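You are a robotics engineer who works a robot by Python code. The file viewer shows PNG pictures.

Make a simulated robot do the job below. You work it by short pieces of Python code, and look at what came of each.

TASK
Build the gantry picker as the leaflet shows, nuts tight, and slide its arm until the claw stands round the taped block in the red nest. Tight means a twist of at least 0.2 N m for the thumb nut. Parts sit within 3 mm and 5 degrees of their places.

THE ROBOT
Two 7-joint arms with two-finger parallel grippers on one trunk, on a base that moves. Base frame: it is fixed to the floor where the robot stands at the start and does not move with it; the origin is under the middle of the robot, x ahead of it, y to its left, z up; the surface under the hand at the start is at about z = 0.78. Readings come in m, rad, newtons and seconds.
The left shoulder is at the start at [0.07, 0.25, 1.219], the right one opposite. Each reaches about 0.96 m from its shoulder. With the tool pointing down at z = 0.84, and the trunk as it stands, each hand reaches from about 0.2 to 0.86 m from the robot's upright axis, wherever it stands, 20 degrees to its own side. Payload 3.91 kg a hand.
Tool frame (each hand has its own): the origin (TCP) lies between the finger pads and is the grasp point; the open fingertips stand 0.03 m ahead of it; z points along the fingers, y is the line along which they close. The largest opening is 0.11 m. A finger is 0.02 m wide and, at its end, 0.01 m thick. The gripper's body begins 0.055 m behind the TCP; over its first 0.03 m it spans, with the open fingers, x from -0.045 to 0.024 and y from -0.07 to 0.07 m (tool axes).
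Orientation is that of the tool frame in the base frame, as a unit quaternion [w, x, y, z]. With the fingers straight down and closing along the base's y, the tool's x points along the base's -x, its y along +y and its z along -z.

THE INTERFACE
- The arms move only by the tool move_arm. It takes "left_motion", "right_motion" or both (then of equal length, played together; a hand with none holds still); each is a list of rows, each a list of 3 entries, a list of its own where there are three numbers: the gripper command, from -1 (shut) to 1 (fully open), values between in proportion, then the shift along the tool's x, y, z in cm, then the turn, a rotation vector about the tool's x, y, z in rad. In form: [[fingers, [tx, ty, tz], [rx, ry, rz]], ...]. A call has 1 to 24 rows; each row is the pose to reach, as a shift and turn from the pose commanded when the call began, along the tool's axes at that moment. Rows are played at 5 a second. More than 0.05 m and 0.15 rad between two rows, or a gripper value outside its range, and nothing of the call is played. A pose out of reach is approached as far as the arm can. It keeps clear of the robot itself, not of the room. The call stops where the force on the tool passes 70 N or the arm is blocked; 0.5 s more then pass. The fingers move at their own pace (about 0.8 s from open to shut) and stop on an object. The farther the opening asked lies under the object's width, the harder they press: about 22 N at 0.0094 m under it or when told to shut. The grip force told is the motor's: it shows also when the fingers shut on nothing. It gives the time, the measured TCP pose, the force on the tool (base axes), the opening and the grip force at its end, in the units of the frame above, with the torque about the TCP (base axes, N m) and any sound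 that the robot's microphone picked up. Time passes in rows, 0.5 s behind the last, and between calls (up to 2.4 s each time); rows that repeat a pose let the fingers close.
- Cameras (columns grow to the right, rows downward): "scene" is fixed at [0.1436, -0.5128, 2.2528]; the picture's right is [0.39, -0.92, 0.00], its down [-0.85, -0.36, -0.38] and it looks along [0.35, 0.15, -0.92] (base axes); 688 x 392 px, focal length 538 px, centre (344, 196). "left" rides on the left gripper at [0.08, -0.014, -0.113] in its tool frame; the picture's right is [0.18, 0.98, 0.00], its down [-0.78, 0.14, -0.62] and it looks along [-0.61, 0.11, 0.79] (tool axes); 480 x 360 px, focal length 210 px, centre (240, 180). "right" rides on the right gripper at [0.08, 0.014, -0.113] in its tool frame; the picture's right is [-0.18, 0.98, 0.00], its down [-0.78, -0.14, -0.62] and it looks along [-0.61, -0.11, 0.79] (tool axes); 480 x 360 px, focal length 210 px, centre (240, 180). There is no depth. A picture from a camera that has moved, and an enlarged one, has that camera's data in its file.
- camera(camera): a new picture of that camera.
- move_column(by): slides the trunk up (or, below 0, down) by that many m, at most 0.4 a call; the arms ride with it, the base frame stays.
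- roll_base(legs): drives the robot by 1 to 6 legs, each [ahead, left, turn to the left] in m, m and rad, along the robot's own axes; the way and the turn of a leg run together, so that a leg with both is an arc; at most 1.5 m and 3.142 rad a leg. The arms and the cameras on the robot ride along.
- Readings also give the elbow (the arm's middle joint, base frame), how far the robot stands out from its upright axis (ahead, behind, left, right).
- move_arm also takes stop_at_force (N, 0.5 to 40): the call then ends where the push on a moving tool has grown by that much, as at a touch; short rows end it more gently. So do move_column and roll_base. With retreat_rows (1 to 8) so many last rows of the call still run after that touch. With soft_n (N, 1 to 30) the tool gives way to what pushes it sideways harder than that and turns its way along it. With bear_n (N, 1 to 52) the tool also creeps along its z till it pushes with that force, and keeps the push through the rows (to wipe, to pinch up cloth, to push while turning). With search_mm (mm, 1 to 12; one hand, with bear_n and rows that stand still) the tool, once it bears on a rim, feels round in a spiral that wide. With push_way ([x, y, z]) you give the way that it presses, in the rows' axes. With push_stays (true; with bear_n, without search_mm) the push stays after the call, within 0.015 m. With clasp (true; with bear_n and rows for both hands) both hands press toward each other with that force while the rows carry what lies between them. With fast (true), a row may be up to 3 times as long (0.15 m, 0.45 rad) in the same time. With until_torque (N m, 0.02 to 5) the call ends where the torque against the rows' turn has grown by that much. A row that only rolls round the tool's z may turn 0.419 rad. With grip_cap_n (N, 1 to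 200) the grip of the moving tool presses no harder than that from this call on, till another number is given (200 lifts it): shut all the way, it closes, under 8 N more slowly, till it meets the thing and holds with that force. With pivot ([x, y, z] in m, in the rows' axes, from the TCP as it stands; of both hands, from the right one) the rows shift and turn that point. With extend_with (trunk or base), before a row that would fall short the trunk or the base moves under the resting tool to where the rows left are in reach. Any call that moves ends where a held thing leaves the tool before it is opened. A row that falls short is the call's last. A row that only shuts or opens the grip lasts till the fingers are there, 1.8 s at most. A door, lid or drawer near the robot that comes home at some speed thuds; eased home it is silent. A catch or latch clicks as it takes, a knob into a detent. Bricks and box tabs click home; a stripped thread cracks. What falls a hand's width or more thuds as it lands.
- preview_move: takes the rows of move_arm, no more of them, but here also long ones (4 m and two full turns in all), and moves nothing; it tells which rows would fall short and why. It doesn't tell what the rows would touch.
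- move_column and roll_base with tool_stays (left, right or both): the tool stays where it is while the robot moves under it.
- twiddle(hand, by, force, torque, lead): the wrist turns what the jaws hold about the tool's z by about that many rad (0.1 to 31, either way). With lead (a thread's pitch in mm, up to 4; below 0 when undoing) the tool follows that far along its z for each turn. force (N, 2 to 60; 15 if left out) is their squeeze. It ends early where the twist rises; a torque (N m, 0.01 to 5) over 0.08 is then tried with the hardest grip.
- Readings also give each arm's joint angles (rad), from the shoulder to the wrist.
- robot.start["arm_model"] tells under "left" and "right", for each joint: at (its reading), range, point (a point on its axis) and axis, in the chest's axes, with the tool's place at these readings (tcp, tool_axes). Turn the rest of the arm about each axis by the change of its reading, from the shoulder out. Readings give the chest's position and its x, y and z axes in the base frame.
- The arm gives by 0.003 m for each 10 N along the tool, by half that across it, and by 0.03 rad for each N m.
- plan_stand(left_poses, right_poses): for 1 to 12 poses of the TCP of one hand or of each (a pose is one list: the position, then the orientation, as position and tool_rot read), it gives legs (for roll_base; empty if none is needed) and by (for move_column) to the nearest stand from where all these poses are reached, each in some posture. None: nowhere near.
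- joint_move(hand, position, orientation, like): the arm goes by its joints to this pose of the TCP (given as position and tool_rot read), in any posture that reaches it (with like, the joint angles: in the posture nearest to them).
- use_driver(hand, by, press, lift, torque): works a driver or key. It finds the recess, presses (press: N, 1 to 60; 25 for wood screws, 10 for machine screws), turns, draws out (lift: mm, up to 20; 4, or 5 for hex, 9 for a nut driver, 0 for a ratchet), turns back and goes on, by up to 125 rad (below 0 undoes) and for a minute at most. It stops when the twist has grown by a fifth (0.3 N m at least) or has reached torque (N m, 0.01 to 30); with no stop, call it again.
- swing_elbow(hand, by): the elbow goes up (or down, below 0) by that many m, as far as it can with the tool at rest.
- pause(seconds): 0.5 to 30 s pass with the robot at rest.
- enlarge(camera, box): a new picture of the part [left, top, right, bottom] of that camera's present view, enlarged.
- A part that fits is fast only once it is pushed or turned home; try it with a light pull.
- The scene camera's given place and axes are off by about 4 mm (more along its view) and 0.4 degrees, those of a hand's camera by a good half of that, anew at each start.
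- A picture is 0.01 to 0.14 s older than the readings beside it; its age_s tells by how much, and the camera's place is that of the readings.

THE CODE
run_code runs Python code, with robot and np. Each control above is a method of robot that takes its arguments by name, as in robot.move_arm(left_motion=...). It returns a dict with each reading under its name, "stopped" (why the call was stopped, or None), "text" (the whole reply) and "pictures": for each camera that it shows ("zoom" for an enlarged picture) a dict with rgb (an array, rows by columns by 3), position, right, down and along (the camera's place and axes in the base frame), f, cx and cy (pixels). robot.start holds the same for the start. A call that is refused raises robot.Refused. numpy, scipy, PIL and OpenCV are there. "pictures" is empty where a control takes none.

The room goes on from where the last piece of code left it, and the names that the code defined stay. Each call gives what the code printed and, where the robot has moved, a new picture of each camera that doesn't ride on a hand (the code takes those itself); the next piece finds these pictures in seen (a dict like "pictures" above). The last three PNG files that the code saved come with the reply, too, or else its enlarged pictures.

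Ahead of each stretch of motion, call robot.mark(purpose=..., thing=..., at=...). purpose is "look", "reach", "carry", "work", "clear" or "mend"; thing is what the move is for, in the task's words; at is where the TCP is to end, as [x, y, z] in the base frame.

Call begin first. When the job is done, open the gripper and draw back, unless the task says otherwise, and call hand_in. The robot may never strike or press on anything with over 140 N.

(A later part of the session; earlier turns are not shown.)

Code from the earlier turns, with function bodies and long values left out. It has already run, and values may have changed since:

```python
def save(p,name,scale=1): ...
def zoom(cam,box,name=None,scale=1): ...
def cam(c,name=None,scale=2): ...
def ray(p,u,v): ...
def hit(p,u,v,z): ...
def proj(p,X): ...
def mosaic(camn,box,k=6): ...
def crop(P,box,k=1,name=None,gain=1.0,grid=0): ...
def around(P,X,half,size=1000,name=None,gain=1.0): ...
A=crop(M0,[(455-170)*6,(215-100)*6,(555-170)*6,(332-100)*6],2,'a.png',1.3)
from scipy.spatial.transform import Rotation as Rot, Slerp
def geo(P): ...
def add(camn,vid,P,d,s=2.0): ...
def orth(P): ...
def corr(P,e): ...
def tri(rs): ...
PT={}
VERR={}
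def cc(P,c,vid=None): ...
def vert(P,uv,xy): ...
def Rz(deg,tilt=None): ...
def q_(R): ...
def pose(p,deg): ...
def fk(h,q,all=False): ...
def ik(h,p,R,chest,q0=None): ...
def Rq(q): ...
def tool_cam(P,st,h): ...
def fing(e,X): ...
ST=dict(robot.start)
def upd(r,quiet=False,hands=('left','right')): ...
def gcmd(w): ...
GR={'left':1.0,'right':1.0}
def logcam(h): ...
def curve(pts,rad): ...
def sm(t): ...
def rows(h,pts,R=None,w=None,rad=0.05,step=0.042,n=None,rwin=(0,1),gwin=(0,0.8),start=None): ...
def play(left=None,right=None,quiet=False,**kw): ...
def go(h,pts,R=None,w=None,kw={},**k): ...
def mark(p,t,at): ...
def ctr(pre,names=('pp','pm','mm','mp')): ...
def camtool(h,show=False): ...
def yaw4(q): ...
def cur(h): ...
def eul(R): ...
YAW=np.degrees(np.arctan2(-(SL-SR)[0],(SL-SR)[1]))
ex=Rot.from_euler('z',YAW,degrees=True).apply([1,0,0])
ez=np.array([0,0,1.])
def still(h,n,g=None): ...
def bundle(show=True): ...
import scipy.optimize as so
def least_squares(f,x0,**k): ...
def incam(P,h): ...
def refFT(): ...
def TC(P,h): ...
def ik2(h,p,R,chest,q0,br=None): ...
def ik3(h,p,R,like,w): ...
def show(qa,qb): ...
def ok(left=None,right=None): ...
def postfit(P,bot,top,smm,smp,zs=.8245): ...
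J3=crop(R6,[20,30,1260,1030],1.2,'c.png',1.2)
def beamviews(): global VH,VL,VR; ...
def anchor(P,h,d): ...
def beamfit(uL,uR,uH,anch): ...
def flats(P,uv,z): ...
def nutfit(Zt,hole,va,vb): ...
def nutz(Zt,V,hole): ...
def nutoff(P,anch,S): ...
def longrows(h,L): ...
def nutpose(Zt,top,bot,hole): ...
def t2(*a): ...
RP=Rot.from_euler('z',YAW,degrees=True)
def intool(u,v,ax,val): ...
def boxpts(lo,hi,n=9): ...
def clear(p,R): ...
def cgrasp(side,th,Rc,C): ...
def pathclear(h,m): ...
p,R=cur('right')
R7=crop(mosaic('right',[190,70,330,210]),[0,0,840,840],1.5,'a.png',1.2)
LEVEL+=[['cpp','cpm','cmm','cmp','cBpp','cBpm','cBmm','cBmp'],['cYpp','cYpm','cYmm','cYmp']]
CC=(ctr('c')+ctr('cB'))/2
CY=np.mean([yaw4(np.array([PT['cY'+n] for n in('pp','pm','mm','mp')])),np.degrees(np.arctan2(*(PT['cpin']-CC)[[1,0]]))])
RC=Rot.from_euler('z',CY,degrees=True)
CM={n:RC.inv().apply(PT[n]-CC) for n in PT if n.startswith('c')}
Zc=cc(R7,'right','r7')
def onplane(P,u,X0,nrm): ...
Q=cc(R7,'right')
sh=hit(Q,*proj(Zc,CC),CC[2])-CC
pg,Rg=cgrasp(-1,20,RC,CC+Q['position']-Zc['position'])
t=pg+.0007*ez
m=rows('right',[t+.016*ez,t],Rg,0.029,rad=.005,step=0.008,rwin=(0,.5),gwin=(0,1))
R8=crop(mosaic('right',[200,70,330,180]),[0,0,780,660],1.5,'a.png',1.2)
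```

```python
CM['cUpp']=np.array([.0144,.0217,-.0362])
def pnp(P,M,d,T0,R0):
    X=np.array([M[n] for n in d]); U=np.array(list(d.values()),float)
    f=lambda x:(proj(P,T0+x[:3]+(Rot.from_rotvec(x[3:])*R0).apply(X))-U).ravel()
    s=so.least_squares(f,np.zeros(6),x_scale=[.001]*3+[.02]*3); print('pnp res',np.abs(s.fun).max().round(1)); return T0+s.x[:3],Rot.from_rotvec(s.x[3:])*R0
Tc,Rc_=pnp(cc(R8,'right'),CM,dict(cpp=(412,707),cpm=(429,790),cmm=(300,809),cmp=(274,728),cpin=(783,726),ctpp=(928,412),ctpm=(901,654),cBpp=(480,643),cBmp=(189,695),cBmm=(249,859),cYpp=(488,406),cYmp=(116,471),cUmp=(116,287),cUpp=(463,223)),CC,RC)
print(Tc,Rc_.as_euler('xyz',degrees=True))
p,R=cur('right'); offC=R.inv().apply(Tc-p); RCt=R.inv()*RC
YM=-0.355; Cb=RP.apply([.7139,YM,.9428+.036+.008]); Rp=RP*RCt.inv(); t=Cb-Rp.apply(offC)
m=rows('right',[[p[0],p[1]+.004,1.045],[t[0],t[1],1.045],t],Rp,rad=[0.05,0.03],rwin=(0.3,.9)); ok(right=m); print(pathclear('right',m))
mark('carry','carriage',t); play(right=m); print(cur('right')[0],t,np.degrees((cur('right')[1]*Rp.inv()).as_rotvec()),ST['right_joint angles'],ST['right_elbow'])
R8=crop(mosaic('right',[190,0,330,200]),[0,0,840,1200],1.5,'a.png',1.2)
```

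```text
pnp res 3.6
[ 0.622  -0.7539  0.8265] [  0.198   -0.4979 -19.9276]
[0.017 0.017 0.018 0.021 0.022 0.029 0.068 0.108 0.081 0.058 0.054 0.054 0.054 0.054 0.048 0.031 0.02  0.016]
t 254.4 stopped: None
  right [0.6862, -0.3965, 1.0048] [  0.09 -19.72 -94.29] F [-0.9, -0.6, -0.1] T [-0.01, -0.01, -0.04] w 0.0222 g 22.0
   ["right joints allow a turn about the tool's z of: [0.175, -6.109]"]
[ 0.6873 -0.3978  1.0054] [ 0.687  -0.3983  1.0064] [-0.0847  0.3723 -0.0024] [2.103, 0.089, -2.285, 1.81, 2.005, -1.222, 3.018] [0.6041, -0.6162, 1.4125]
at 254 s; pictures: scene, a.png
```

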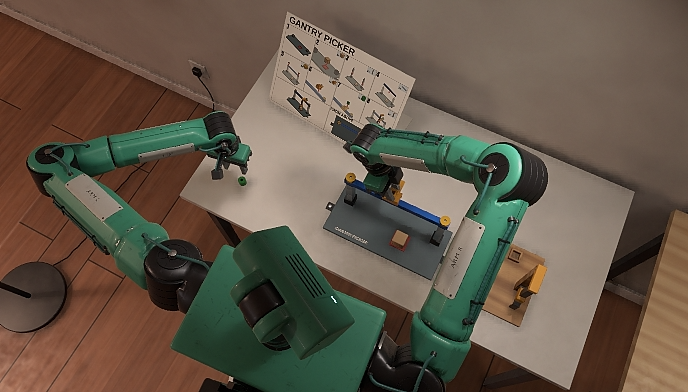

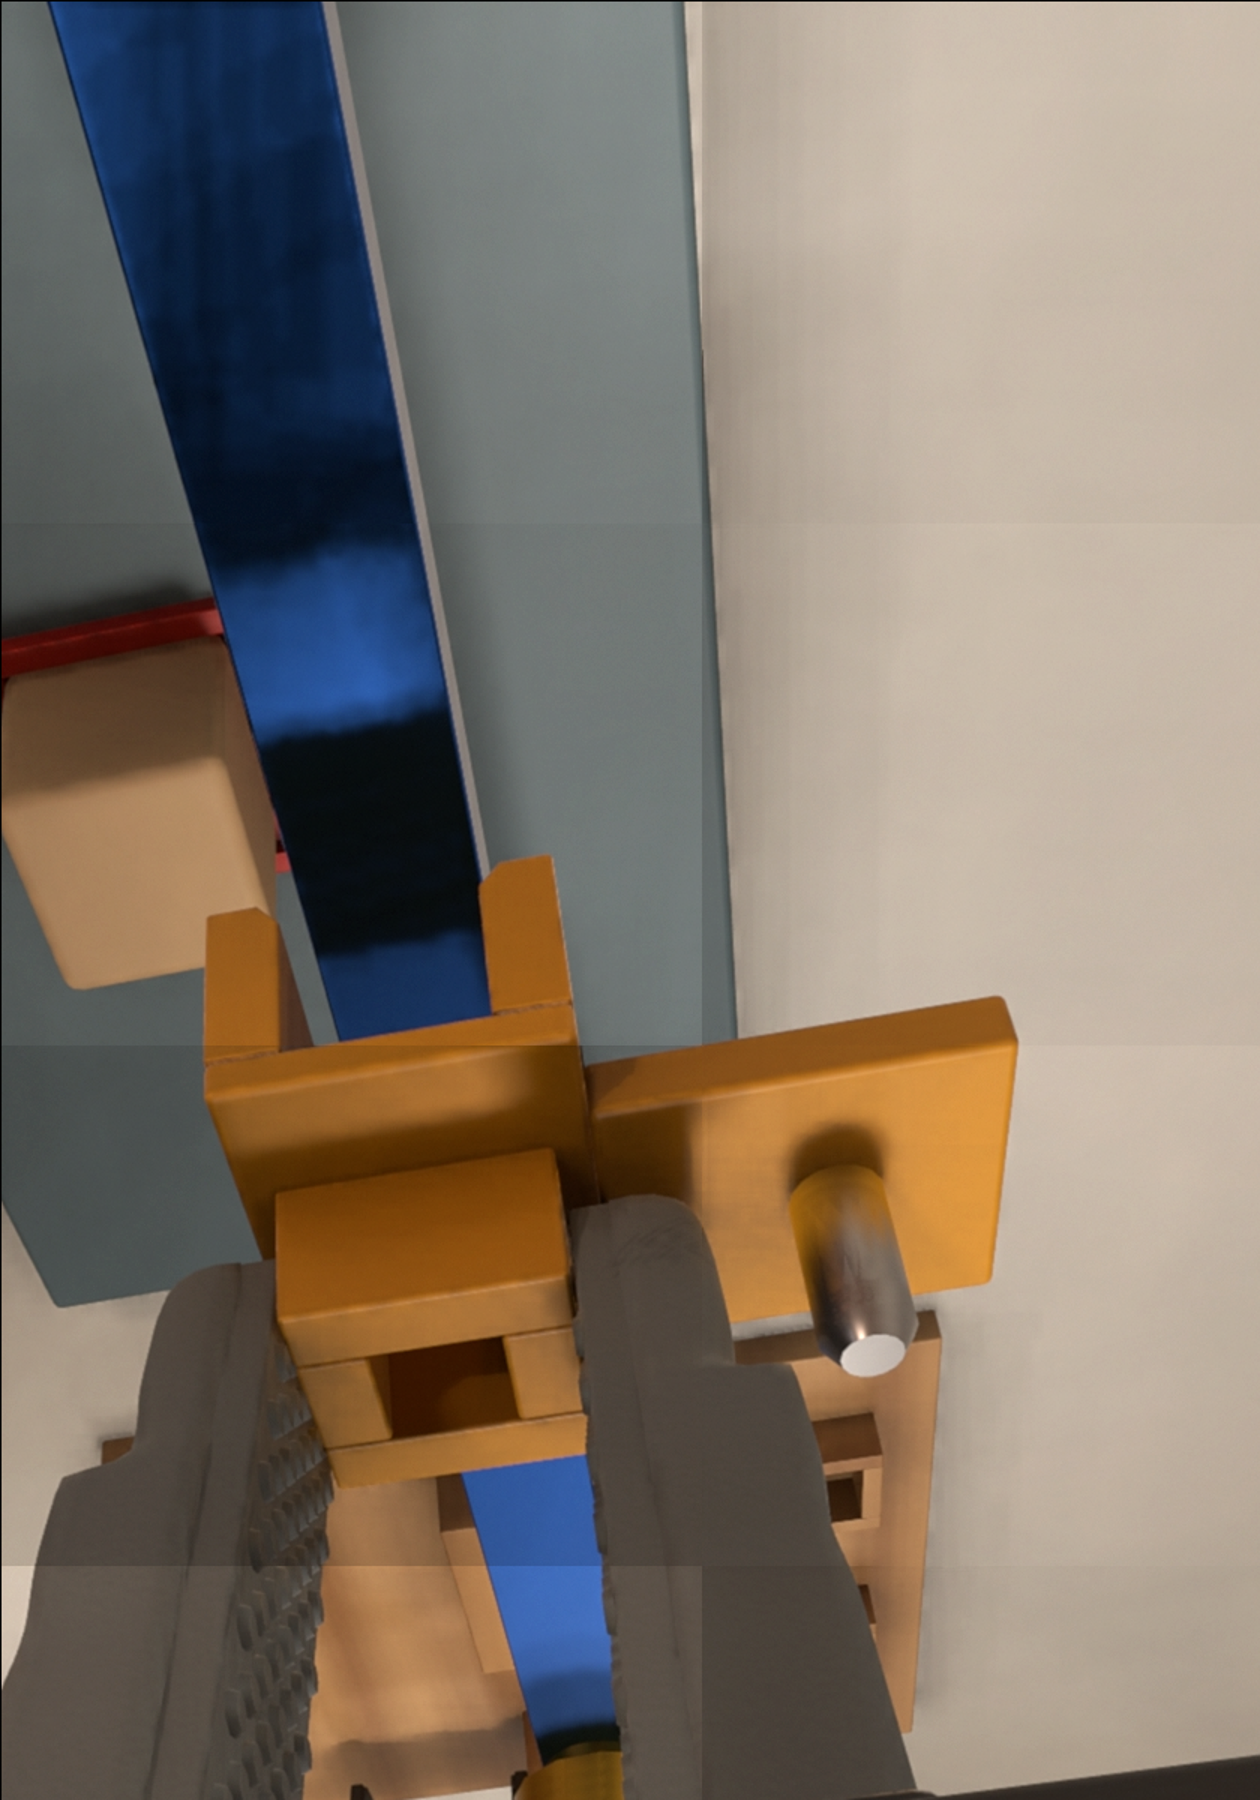

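```python
Zc=cc(R8,'right'); p,R=cur('right')
Tc,Rc_=pnp(Zc,CM,dict(cpp=(502,1337),cpm=(519,1420),cmm=(390,1439),cmp=(364,1358),cpin=(873,1355),ctpp=(1018,1041),ctpm=(991,1283),cBpp=(570,1273),cBmp=(279,1325),cBmm=(339,1489),cYpp=(578,1036),cYmp=(206,1101),cUmp=(207,917),cUpp=(552,854)),Cb,RP)
zb=.9428; l=np.array([hit(Zc,*u,zb) for u in[(47,2),(340,1042),(539,1750)]]); r_=np.array([hit(Zc,*u,zb) for u in[(321,2),(478,880)]])
lP=RP.inv().apply(l); rP=RP.inv().apply(r_); print(lP,rP)
cb=RP.inv().apply(Tc+Rc_.apply([0,0,-.036])); print(cb,Rc_.as_euler('xyz',degrees=True))
dx=lP[1,0]+.008-cb[0]; print(dx); assert abs(dx)<.003
t=p+dx*ex; mark('carry','carriage',t-.025*ez)
m=rows('right',[t-.004*ez,t-.029*ez],Rot.from_euler('z',.3,degrees=True)*R,rad=.002,step=.0035,rwin=(0,.2)); ok(right=m)
play(right=m,stop_at_force=5); print(cur('right')[0],ST['right_joint angles'])
R9=crop(mosaic('right',[200,70,330,180]),[0,0,780,660],1,'a.png',1.2)
```

```text
pnp res 3.3
[[ 0.7065 -0.2748  0.9428]
 [ 0.7067 -0.3535  0.9428]
 [ 0.707  -0.496   0.9428]] [[ 0.7224 -0.2778  0.9428]
 [ 0.7222 -0.339   0.9428]]
[ 0.7141 -0.3545  0.9497] [ 0.0358 -0.1135 -4.7794]
0.0006004449422715163
t 257.1 stopped: stopped in row 11 (right hand): the force on the tool changed by as much as was asked; the commanded pose now lies on the row's line, as far along as the tool got
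  right [0.6885, -0.3962, 0.9795] [ -0.08 -19.81 -93.77] F [0.3, -0.2, 0.2] T [0.01, 0.01, -0.03] w 0.0222 g 21.8
   ["right joints allow a turn about the tool's z of: [0.175, -6.109]", "stopped in row 11 (right hand): the force on the tool changed by as much as was asked; the commanded pose now lies on the row's line, as far along as the tool got"]
[ 0.6867 -0.3981  0.9797] [2.086, 0.049, -2.339, 1.798, 2.004, -1.161, 3.012]
at 257 s; pictures: scene, a.png
```

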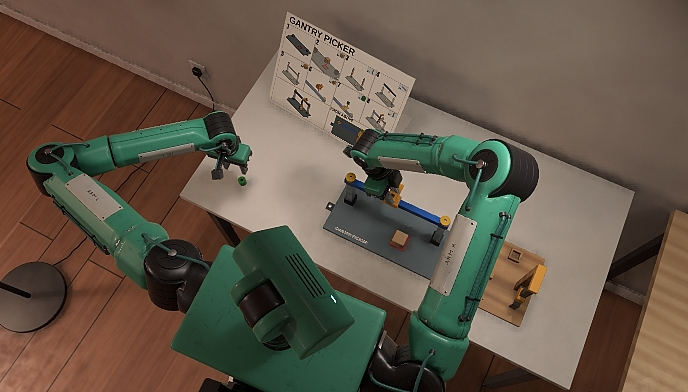

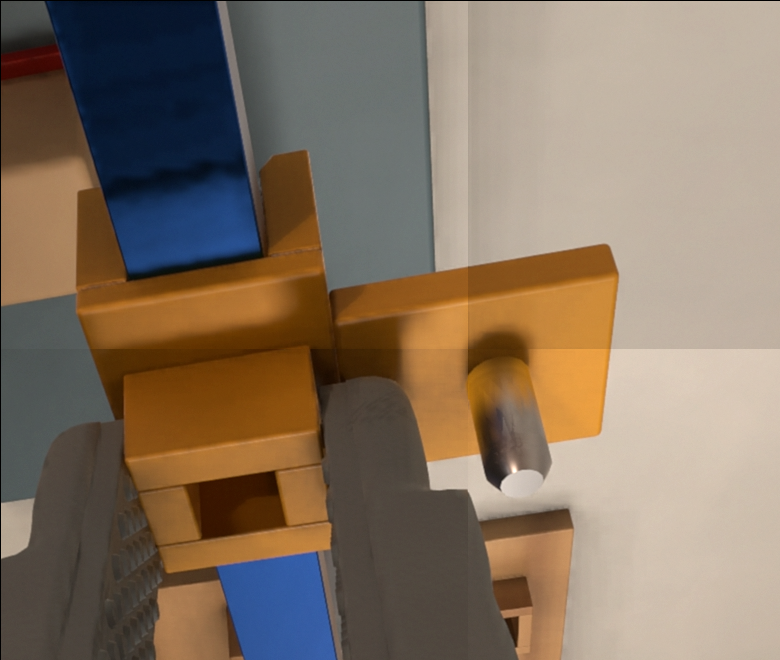

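```python
logcam('left'); Z=crop(zoom('left',[200,70,280,130]),[0,0,480,360],2,'a.png',1.4); print(proj(cc(Z,'left'),PT['green']),PT['green'],cur('left')[0])
```

```text
[446.6272 522.3647] [0.6294 0.0374 0.8011] [0.6302 0.0417 0.9016]
at 257 s; pictures: a.png
```

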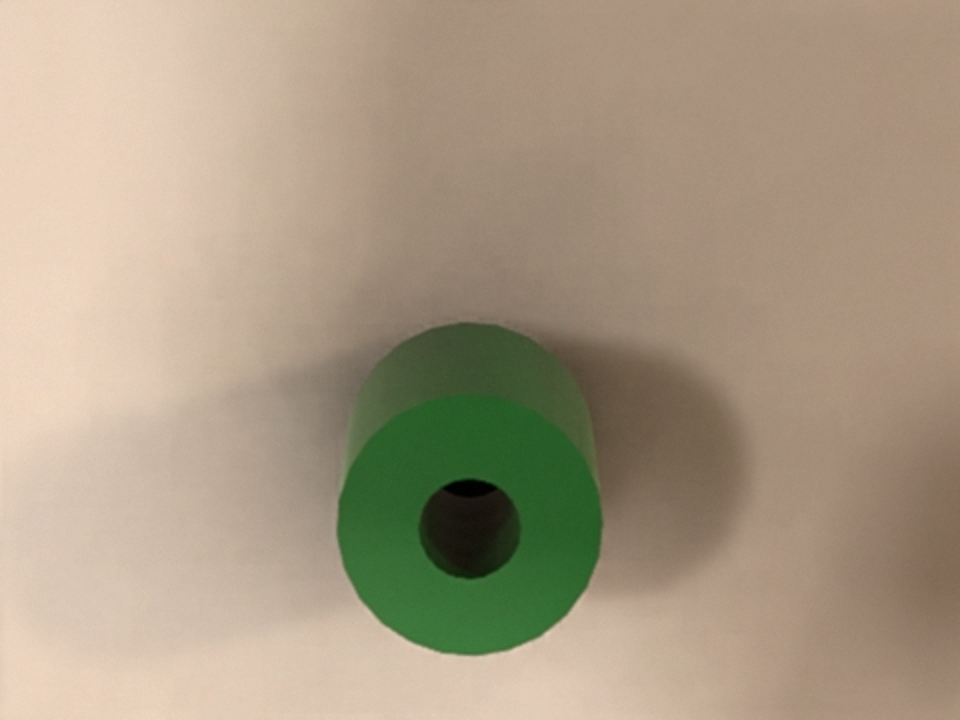

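```python
Zc=cc(Z,'left'); bt=hit(Zc,470,322,.7808); tp=vert(Zc,(470,394),bt); zg=tp[2]; gc=hit(Zc,470,528,zg); print(zg,gc,np.linalg.norm(hit(Zc,337,524,zg)-hit(Zc,603,524,zg)),np.linalg.norm(hit(Zc,419,528,zg)-hit(Zc,521,528,zg)))
p,R=cur('right'); AG=RP.apply([.678,-.758,1.0025]); tr=AG+.04*ez; tl=np.array([gc[0],gc[1]+.001,0.838])
GR['right']=gcmd(.031)
mr=rows('right',[[p[0],p[1],1.075],[tr[0],tr[1]+.003,1.075],tr],Rz(YAW),0.04,rad=[0.06,0.025],rwin=(0.1,0.95),gwin=(.2,.8)); n=len(mr)
ml=rows('left',[tl],Rz(5),0.038,n=n); ok(ml,mr); print(pathclear('right',mr))
mark('clear','carriage',tr); play(right=[[gcmd(.031),[0,0,0],[0,0,0]]])
mark('reach','green weight',tl); play(ml,mr); print(cur('right')[0],tr,ST['right_joint angles'])
Z=crop(zoom('left',[200,100,280,160]),[0,0,480,360],2,'a.png',1.4)
R10=crop(mosaic('right',[180,0,310,180]),[0,0,780,1080],1.3,'b.png',1.2)
VC=crop(zoom('scene',[340,165,454.67,230.33]),[250,80,470,300],4,'c.png',1.3)
```

```text
0.8007444902963441 [0.6295 0.0395 0.8007] 0.022843569360088075 0.008768264324739171
[0.    0.01  0.035 0.066 0.08  0.083 0.083 0.083 0.083 0.093 0.113 0.084 0.064 0.058 0.053 0.039 0.029 0.026]
t 257.6 stopped: None
  right [0.6886, -0.3967, 0.9797] [  0.18 -19.7  -93.9 ] F [-0.1, 0.6, 0.1] T [-0.02, -0.03, -0.01] w 0.0314 g 0.0
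   ["right joints allow a turn about the tool's z of: [0.175, -6.109]"]
t 261.9 stopped: None
  left [0.629, 0.0386, 0.8404] [0.02 0.34 5.04] F [-0.3, -0.5, -0.1] T [0.0, 0.01, -0.02] w 0.0373 g 0.1
  right [0.6222, -0.8035, 1.0434] [-0.1  -0.46 -4.36] F [0.5, -0.5, 0.6] T [0.02, -0.02, 0.02] w 0.0401 g 0.0
   ["left joints allow a turn about the tool's z of: [0.698, -5.236]", "right joints allow a turn about the tool's z of: [2.269, -3.665]"]
[ 0.6221 -0.8031  1.0421] [ 0.6218 -0.8048  1.0425] [2.143, 1.491, -2.135, 2.094, 1.606, -1.55, 0.667]
at 262 s; pictures: scene, a.png, b.png, c.png
```

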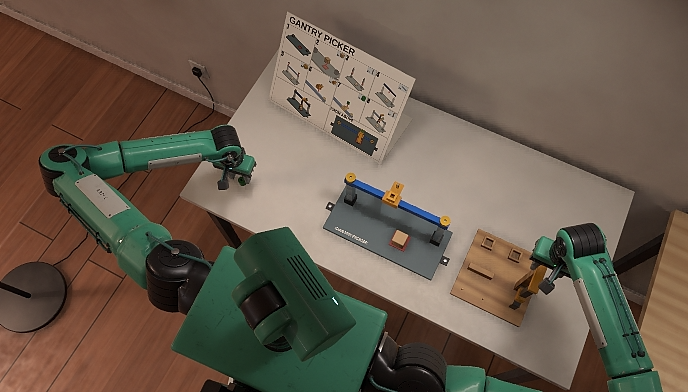

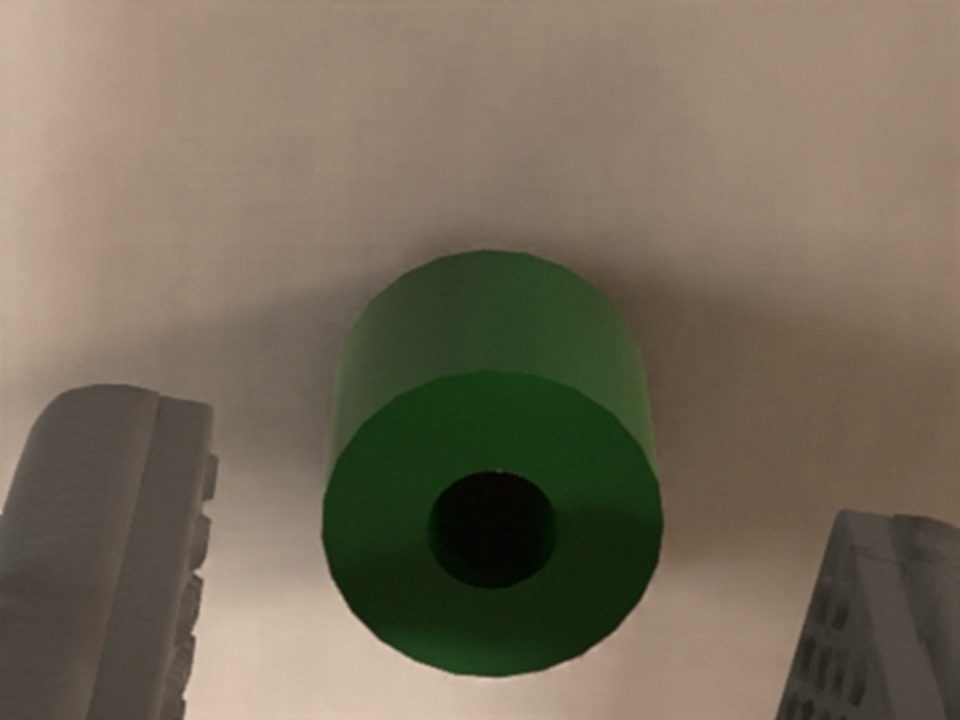

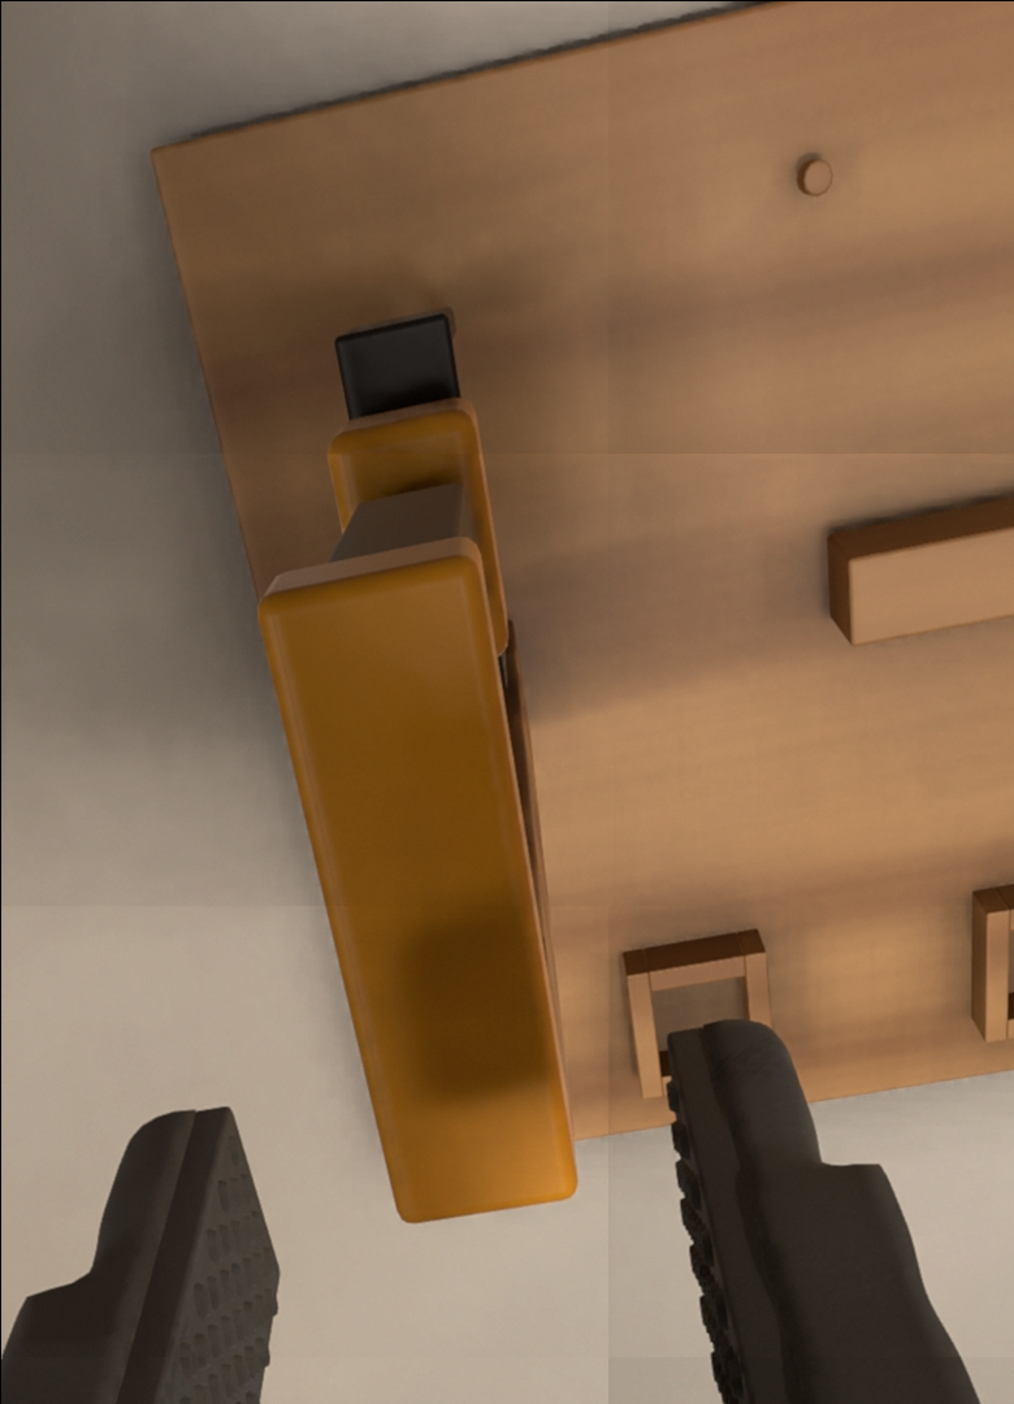

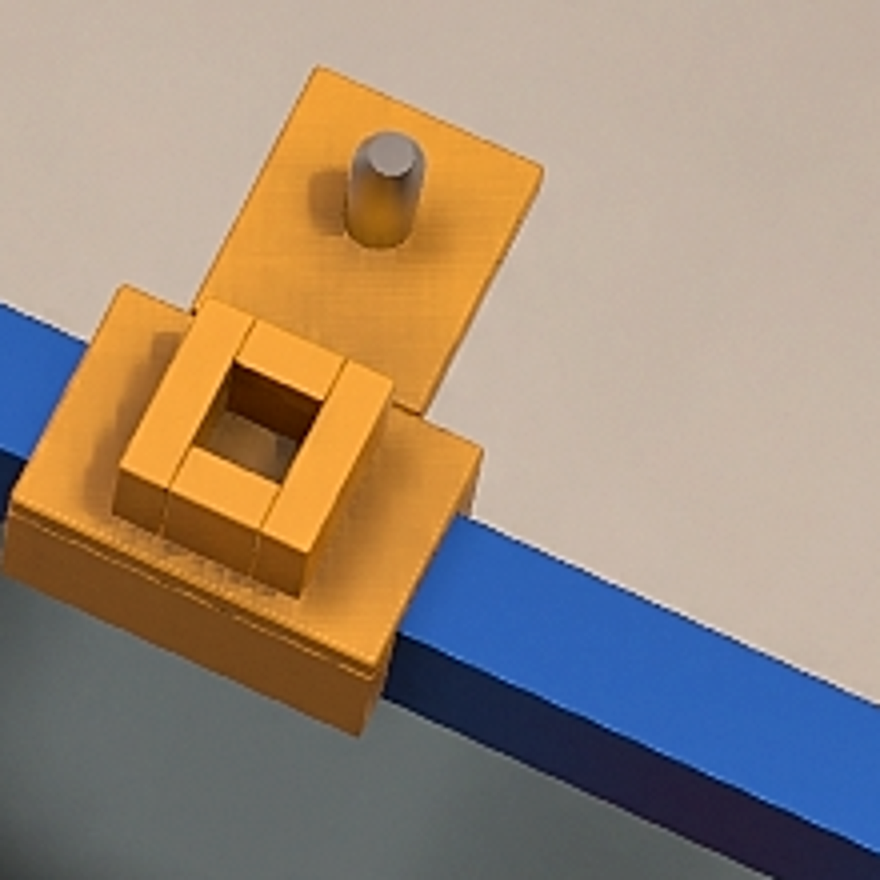

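```python
Vc=cc(VC,'scene'); zB=.9428+.0182
q=np.array([hit(Vc,*u,zB) for u in[(234,360),(323,403),(278,484),(191,443)]]); CB=q.mean(0); PIN=hit(Vc,392,154,zB+.0023); print(CB,RP.inv().apply(CB),yaw4(q),PIN,RP.inv().apply(PIN))
Zc=cc(Z,'left'); gc=hit(Zc,493,529,.8008); print(gc,cur('left')[0],np.linalg.norm(hit(Zc,322,523,.8008)-hit(Zc,663,523,.8008)))
t=np.array([gc[0],gc[1],.8145]); mark('reach','green weight',t)
m=rows('left',[t],Rz(5),0.032,step=0.011,gwin=(0,1)); m+=[m[-1],[gcmd(0.027)]+m[-1][1:],[gcmd(0.010)]+m[-1][1:]]; ok(m)
play(m,grip_cap_n=16); GG=cur('left'); print(GG[0])
assert .020<ST['left_gripper_width']<.024
p,R=cur('left'); t=np.array([PIN[0],PIN[1],1.03])
m=rows('left',[[p[0]+.005,p[1]-.01,1.04],t],Rz(0),rad=0.12); ok(m); print(pathclear('left',m))
mark('carry','green weight',t); play(m); print(cur('left')[0],eul(cur('left')[1]),t,ST['left_joint angles'])
L7=crop(mosaic('left',[195,30,300,185]),[0,0,630,930],1.5,'a.png',1.3); print(proj(cc(L7,'left'),PIN))
```

```text
[ 0.6862 -0.4048  0.961 ] [ 0.7136 -0.3545  0.961 ] -5.011314613117792 [ 0.7206 -0.4073  0.9633] [ 0.748  -0.3545  0.9633]
[0.6288 0.0391 0.8008] [0.6283 0.0393 0.8403] 0.02286524831322172
t 264.3 stopped: None
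  left [0.63, 0.0377, 0.8132] [ 0.21 -0.35  5.16] F [0.5, -1.2, -0.2] T [0.0, 0.01, -0.02] w 0.0209 g 13.7
   ["left joints allow a turn about the tool's z of: [0.698, -5.236]"]
[0.6295 0.0386 0.8134]
[0.248 0.248 0.246 0.245 0.244 0.243 0.233 0.204 0.168 0.13  0.093 0.06  0.045 0.044 0.043 0.042 0.042 0.042 0.042 0.042]
t 269.4 stopped: None
  left [0.7198, -0.4071, 1.0297] [ 0.    0.   -0.11] F [-0.7, 0.4, -1.0] T [0.0, -0.01, 0.01] w 0.0209 g 13.4
   ["left joints allow a turn about the tool's z of: [1.222, -4.712]"]
[ 0.719  -0.407   1.0303] [-0.06 -0.05 -0.16] [ 0.7206 -0.4073  1.03  ] [1.456, 0.178, -1.429, 1.634, -1.681, 1.695, -1.703]
[413.0328 902.8039]
at 269 s; pictures: scene, a.png
```

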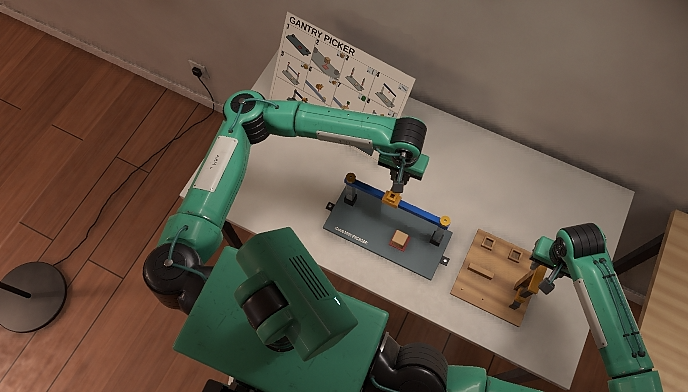

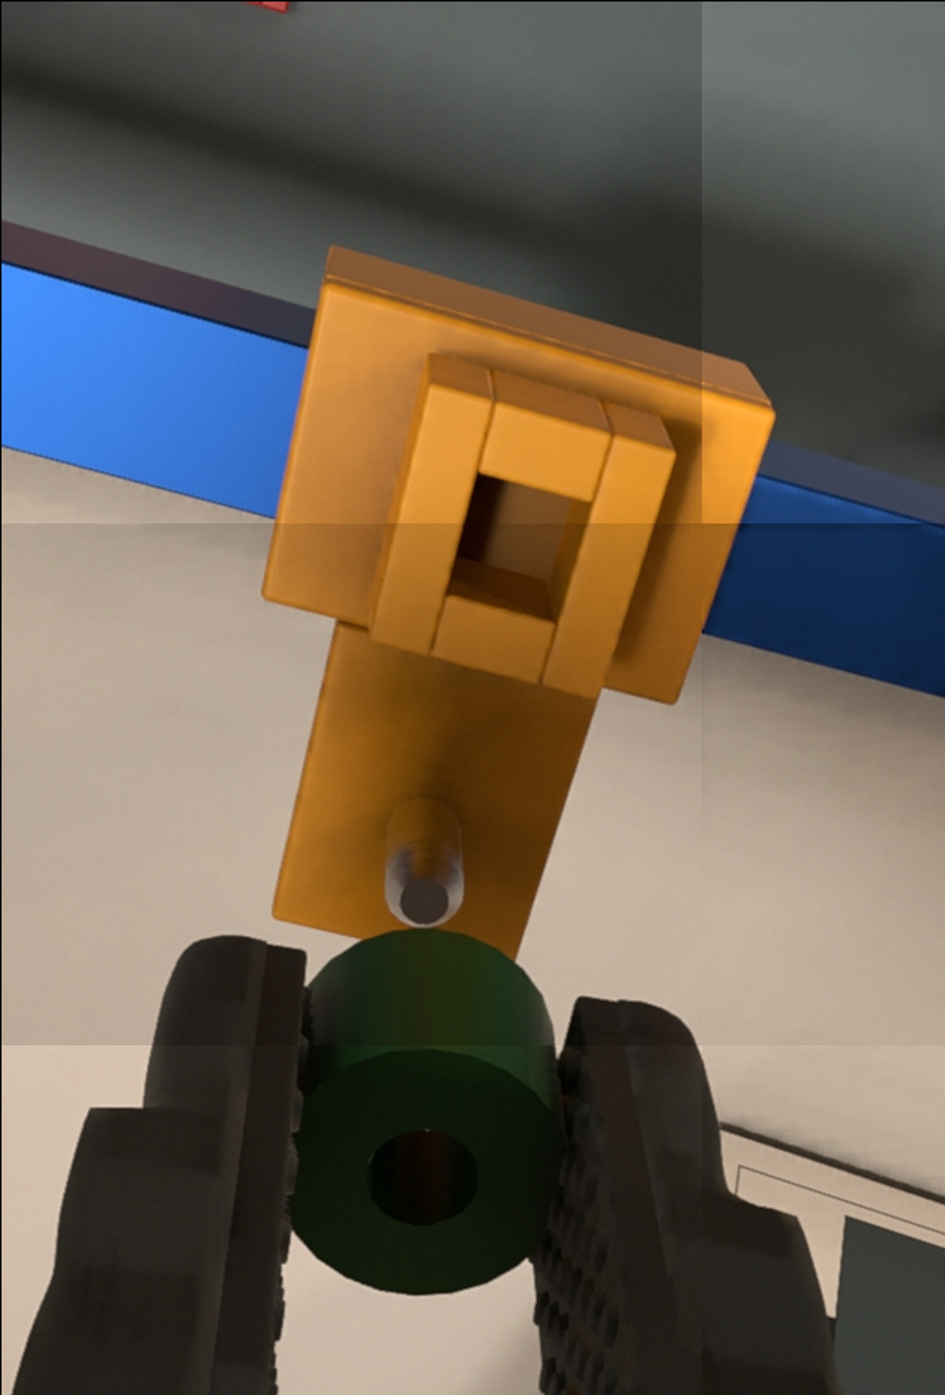

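```python
Zc=cc(L7,'left'); p,R=cur('left')
Tc,Rc_=pnp(Zc,CM,dict(cmm=(479,472),cmp=(593,503),cpp=(555,622),cpm=(447,595),cpin=(424,901),ctpm=(271,917),cYmm=(321,288),cYmp=(777,413),cYpp=(677,704),cYpm=(261,597)),CB,RP); print(Tc,Rc_.as_euler('xyz',degrees=True))
s=hit(Zc,424,901,.9633)
zt=so.brentq(lambda z:np.linalg.norm(hit(Zc,425,1050,z)-hit(Zc,421,1294,z))-.02286,.98,1.05); print('top z by size',zt,'by grasp',p[2]-GG[0][2]+.8008)
zt=(zt+p[2]-GG[0][2]+.8008)/2; gt=hit(Zc,423,1176,zt); gb=gt+hit(Zc,425,929,zt-.02)-hit(Zc,425,1050,zt); d=s-gb; print(gt,gb,s,d)
assert np.abs(d[:2]).max()<.004
t=p+d+.003*ez; mark('carry','green weight',t-.02*ez)
go('left',[t],step=.012); print(cur('left')[0],t)
L8=crop(mosaic('left',[195,30,300,185]),[0,200,630,930],1.5,'a.png',1.3)
```

```text
pnp res 4.4
[ 0.6857 -0.4038  0.9619] [-0.2022  0.3711 -4.2669]
top z by size 1.0155836616492466 by grasp 1.0177378547767044
[ 0.719  -0.4069  1.0167] [ 0.7186 -0.4068  0.9967] [ 0.7202 -0.4062  0.9633] [ 0.0015  0.0006 -0.0334]
t 270.4 stopped: None
  left [0.7202, -0.4083, 0.9991] [ 0.    0.   -0.11] F [0.2, -0.7, -0.8] T [0.03, 0.01, -0.01] w 0.0209 g 13.2
   ["left joints allow a turn about the tool's z of: [1.222, -4.712]"]
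[ 0.721  -0.4069  1.0002] [ 0.7206 -0.4064  1.    ]
at 270 s; pictures: scene, a.png
```

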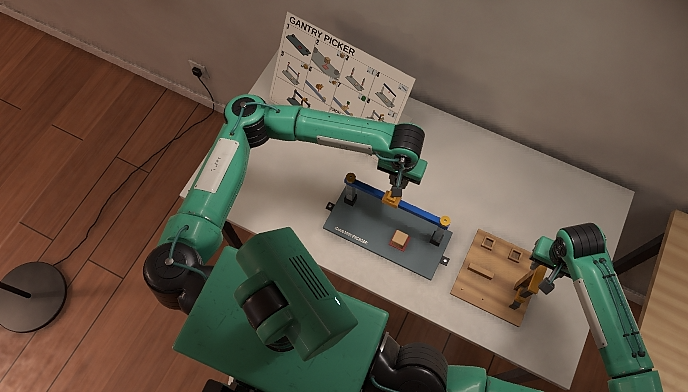

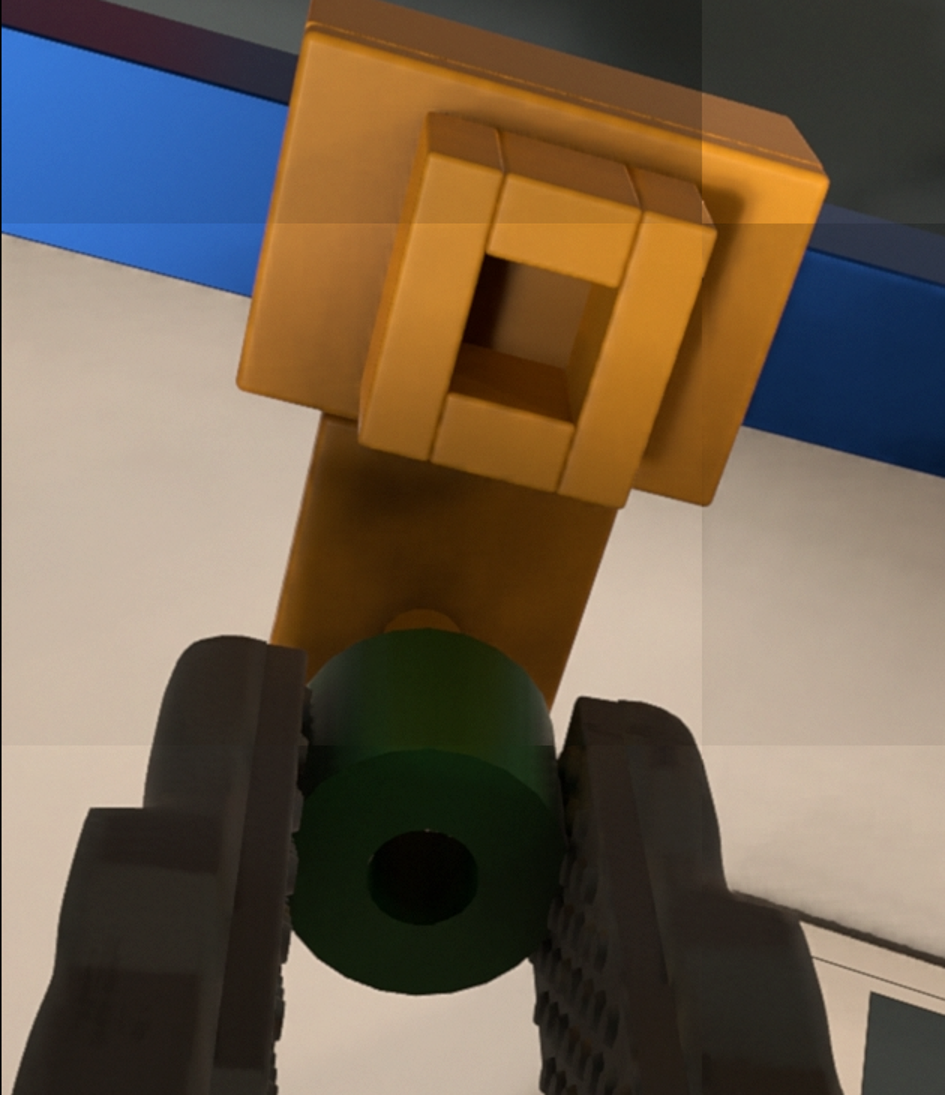

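```python
offG=R.inv().apply(gb-p); Zc=cc(L8,'left'); p,R=cur('left')
Tc,Rc_=pnp(Zc,CM,dict(cmm=(485,254),cmp=(617,289),cpp=(574,423),cpm=(449,392),cYmm=(304,34),cYmp=(830,180),cYpp=(710,506),cYpm=(235,387),cBpm=(358,444),cBpp=(623,509)),CB,RP)
q=np.mean([hit(Zc,*u,.961) for u in[(485,254),(617,289),(574,423),(449,392)]],0); s=q+RP.apply([.0342,0,.0023]); d=s-p-R.apply(offG); print(Tc,q,d)
assert np.abs(d[:2]).max()<.002
t=p+[d[0],d[1],0]
go('left',[t-.0015*ez,t-.0225*ez],rad=.001,step=.0025,kw=dict(stop_at_force=2.5)); print(cur('left')[0])
L8=crop(mosaic('left',[195,30,300,185]),[0,200,630,930],1,'a.png',1.5)
```

```text
pnp res 3.0
[ 0.6868 -0.4043  0.9613] [ 0.6869 -0.4043  0.961 ] [ 0.0003 -0.     -0.0033]
t 273.3 stopped: stopped in row 12 (left hand): the force on the tool changed by as much as was asked; the commanded pose now lies on the row's line, as far along as the tool got
  left [0.7204, -0.4067, 0.9781] [ 0.    0.   -0.11] F [0.2, 1.1, 1.1] T [0.01, -0.01, -0.02] w 0.0209 g 13.3
   ["left joints allow a turn about the tool's z of: [1.222, -4.887]", "stopped in row 12 (left hand): the force on the tool changed by as much as was asked; the commanded pose now lies on the row's line, as far along as the tool got"]
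[ 0.7196 -0.4075  0.9787]
at 273 s; pictures: scene, a.png
```

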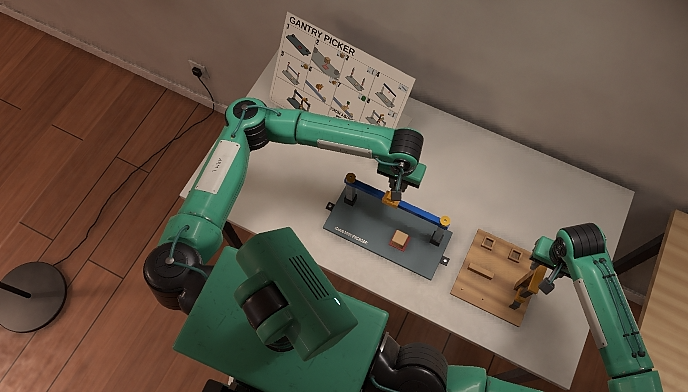

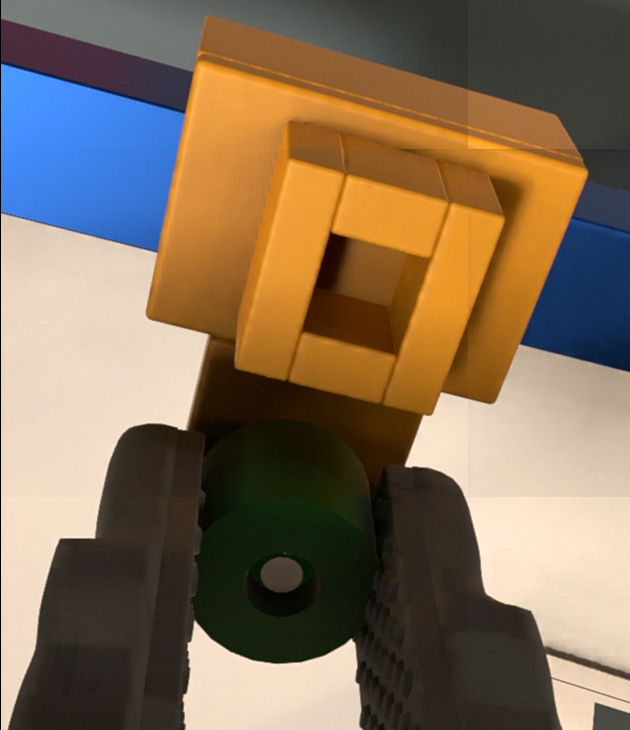

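```python
p,R=cur('left'); tl=np.array([0.675,-0.14,0.975]); Rl=Rot.from_euler('x',-38,degrees=True)*Rz(0)
GR['left']=gcmd(.036)
ml=rows('left',[[p[0],p[1],1.045],[tl[0],tl[1]-.03,1.04],tl],Rl,rad=[0.035,0.06],rwin=(0.2,1)); ok(ml); print(pathclear('left',ml))
mark('clear','green weight',tl); play(left=[[gcmd(.036),[0,0,0],[0,0,0]]]+ml); logcam('right'); print(ST['left_joint angles'],cur('right')[0])
cam('left','a.png')
R10=crop(mosaic('right',[180,0,310,180]),[0,0,780,1080],1.3,'b.png',1.2)
VC=crop(zoom('scene',[340,165,454.67,230.33]),[250,80,470,300],4,'c.png',1.3)
```

```text
[0.007 0.023 0.051 0.052 0.05  0.048 0.058 0.07  0.078 0.083 0.087 0.088]
t 277.4 stopped: None
  left [0.6772, -0.1391, 0.9755] [-38.17  -0.04  -0.11] F [0.1, -1.1, -0.1] T [0.02, 0.02, -0.01] w 0.036 g 0.1
   ["left joints allow a turn about the tool's z of: [0.524, -5.411]"]
[0.981, 1.093, -1.122, 2.04, -1.388, 1.11, -2.363] [ 0.6227 -0.8039  1.0435]
at 277 s; pictures: scene, a.png, b.png, c.png
```

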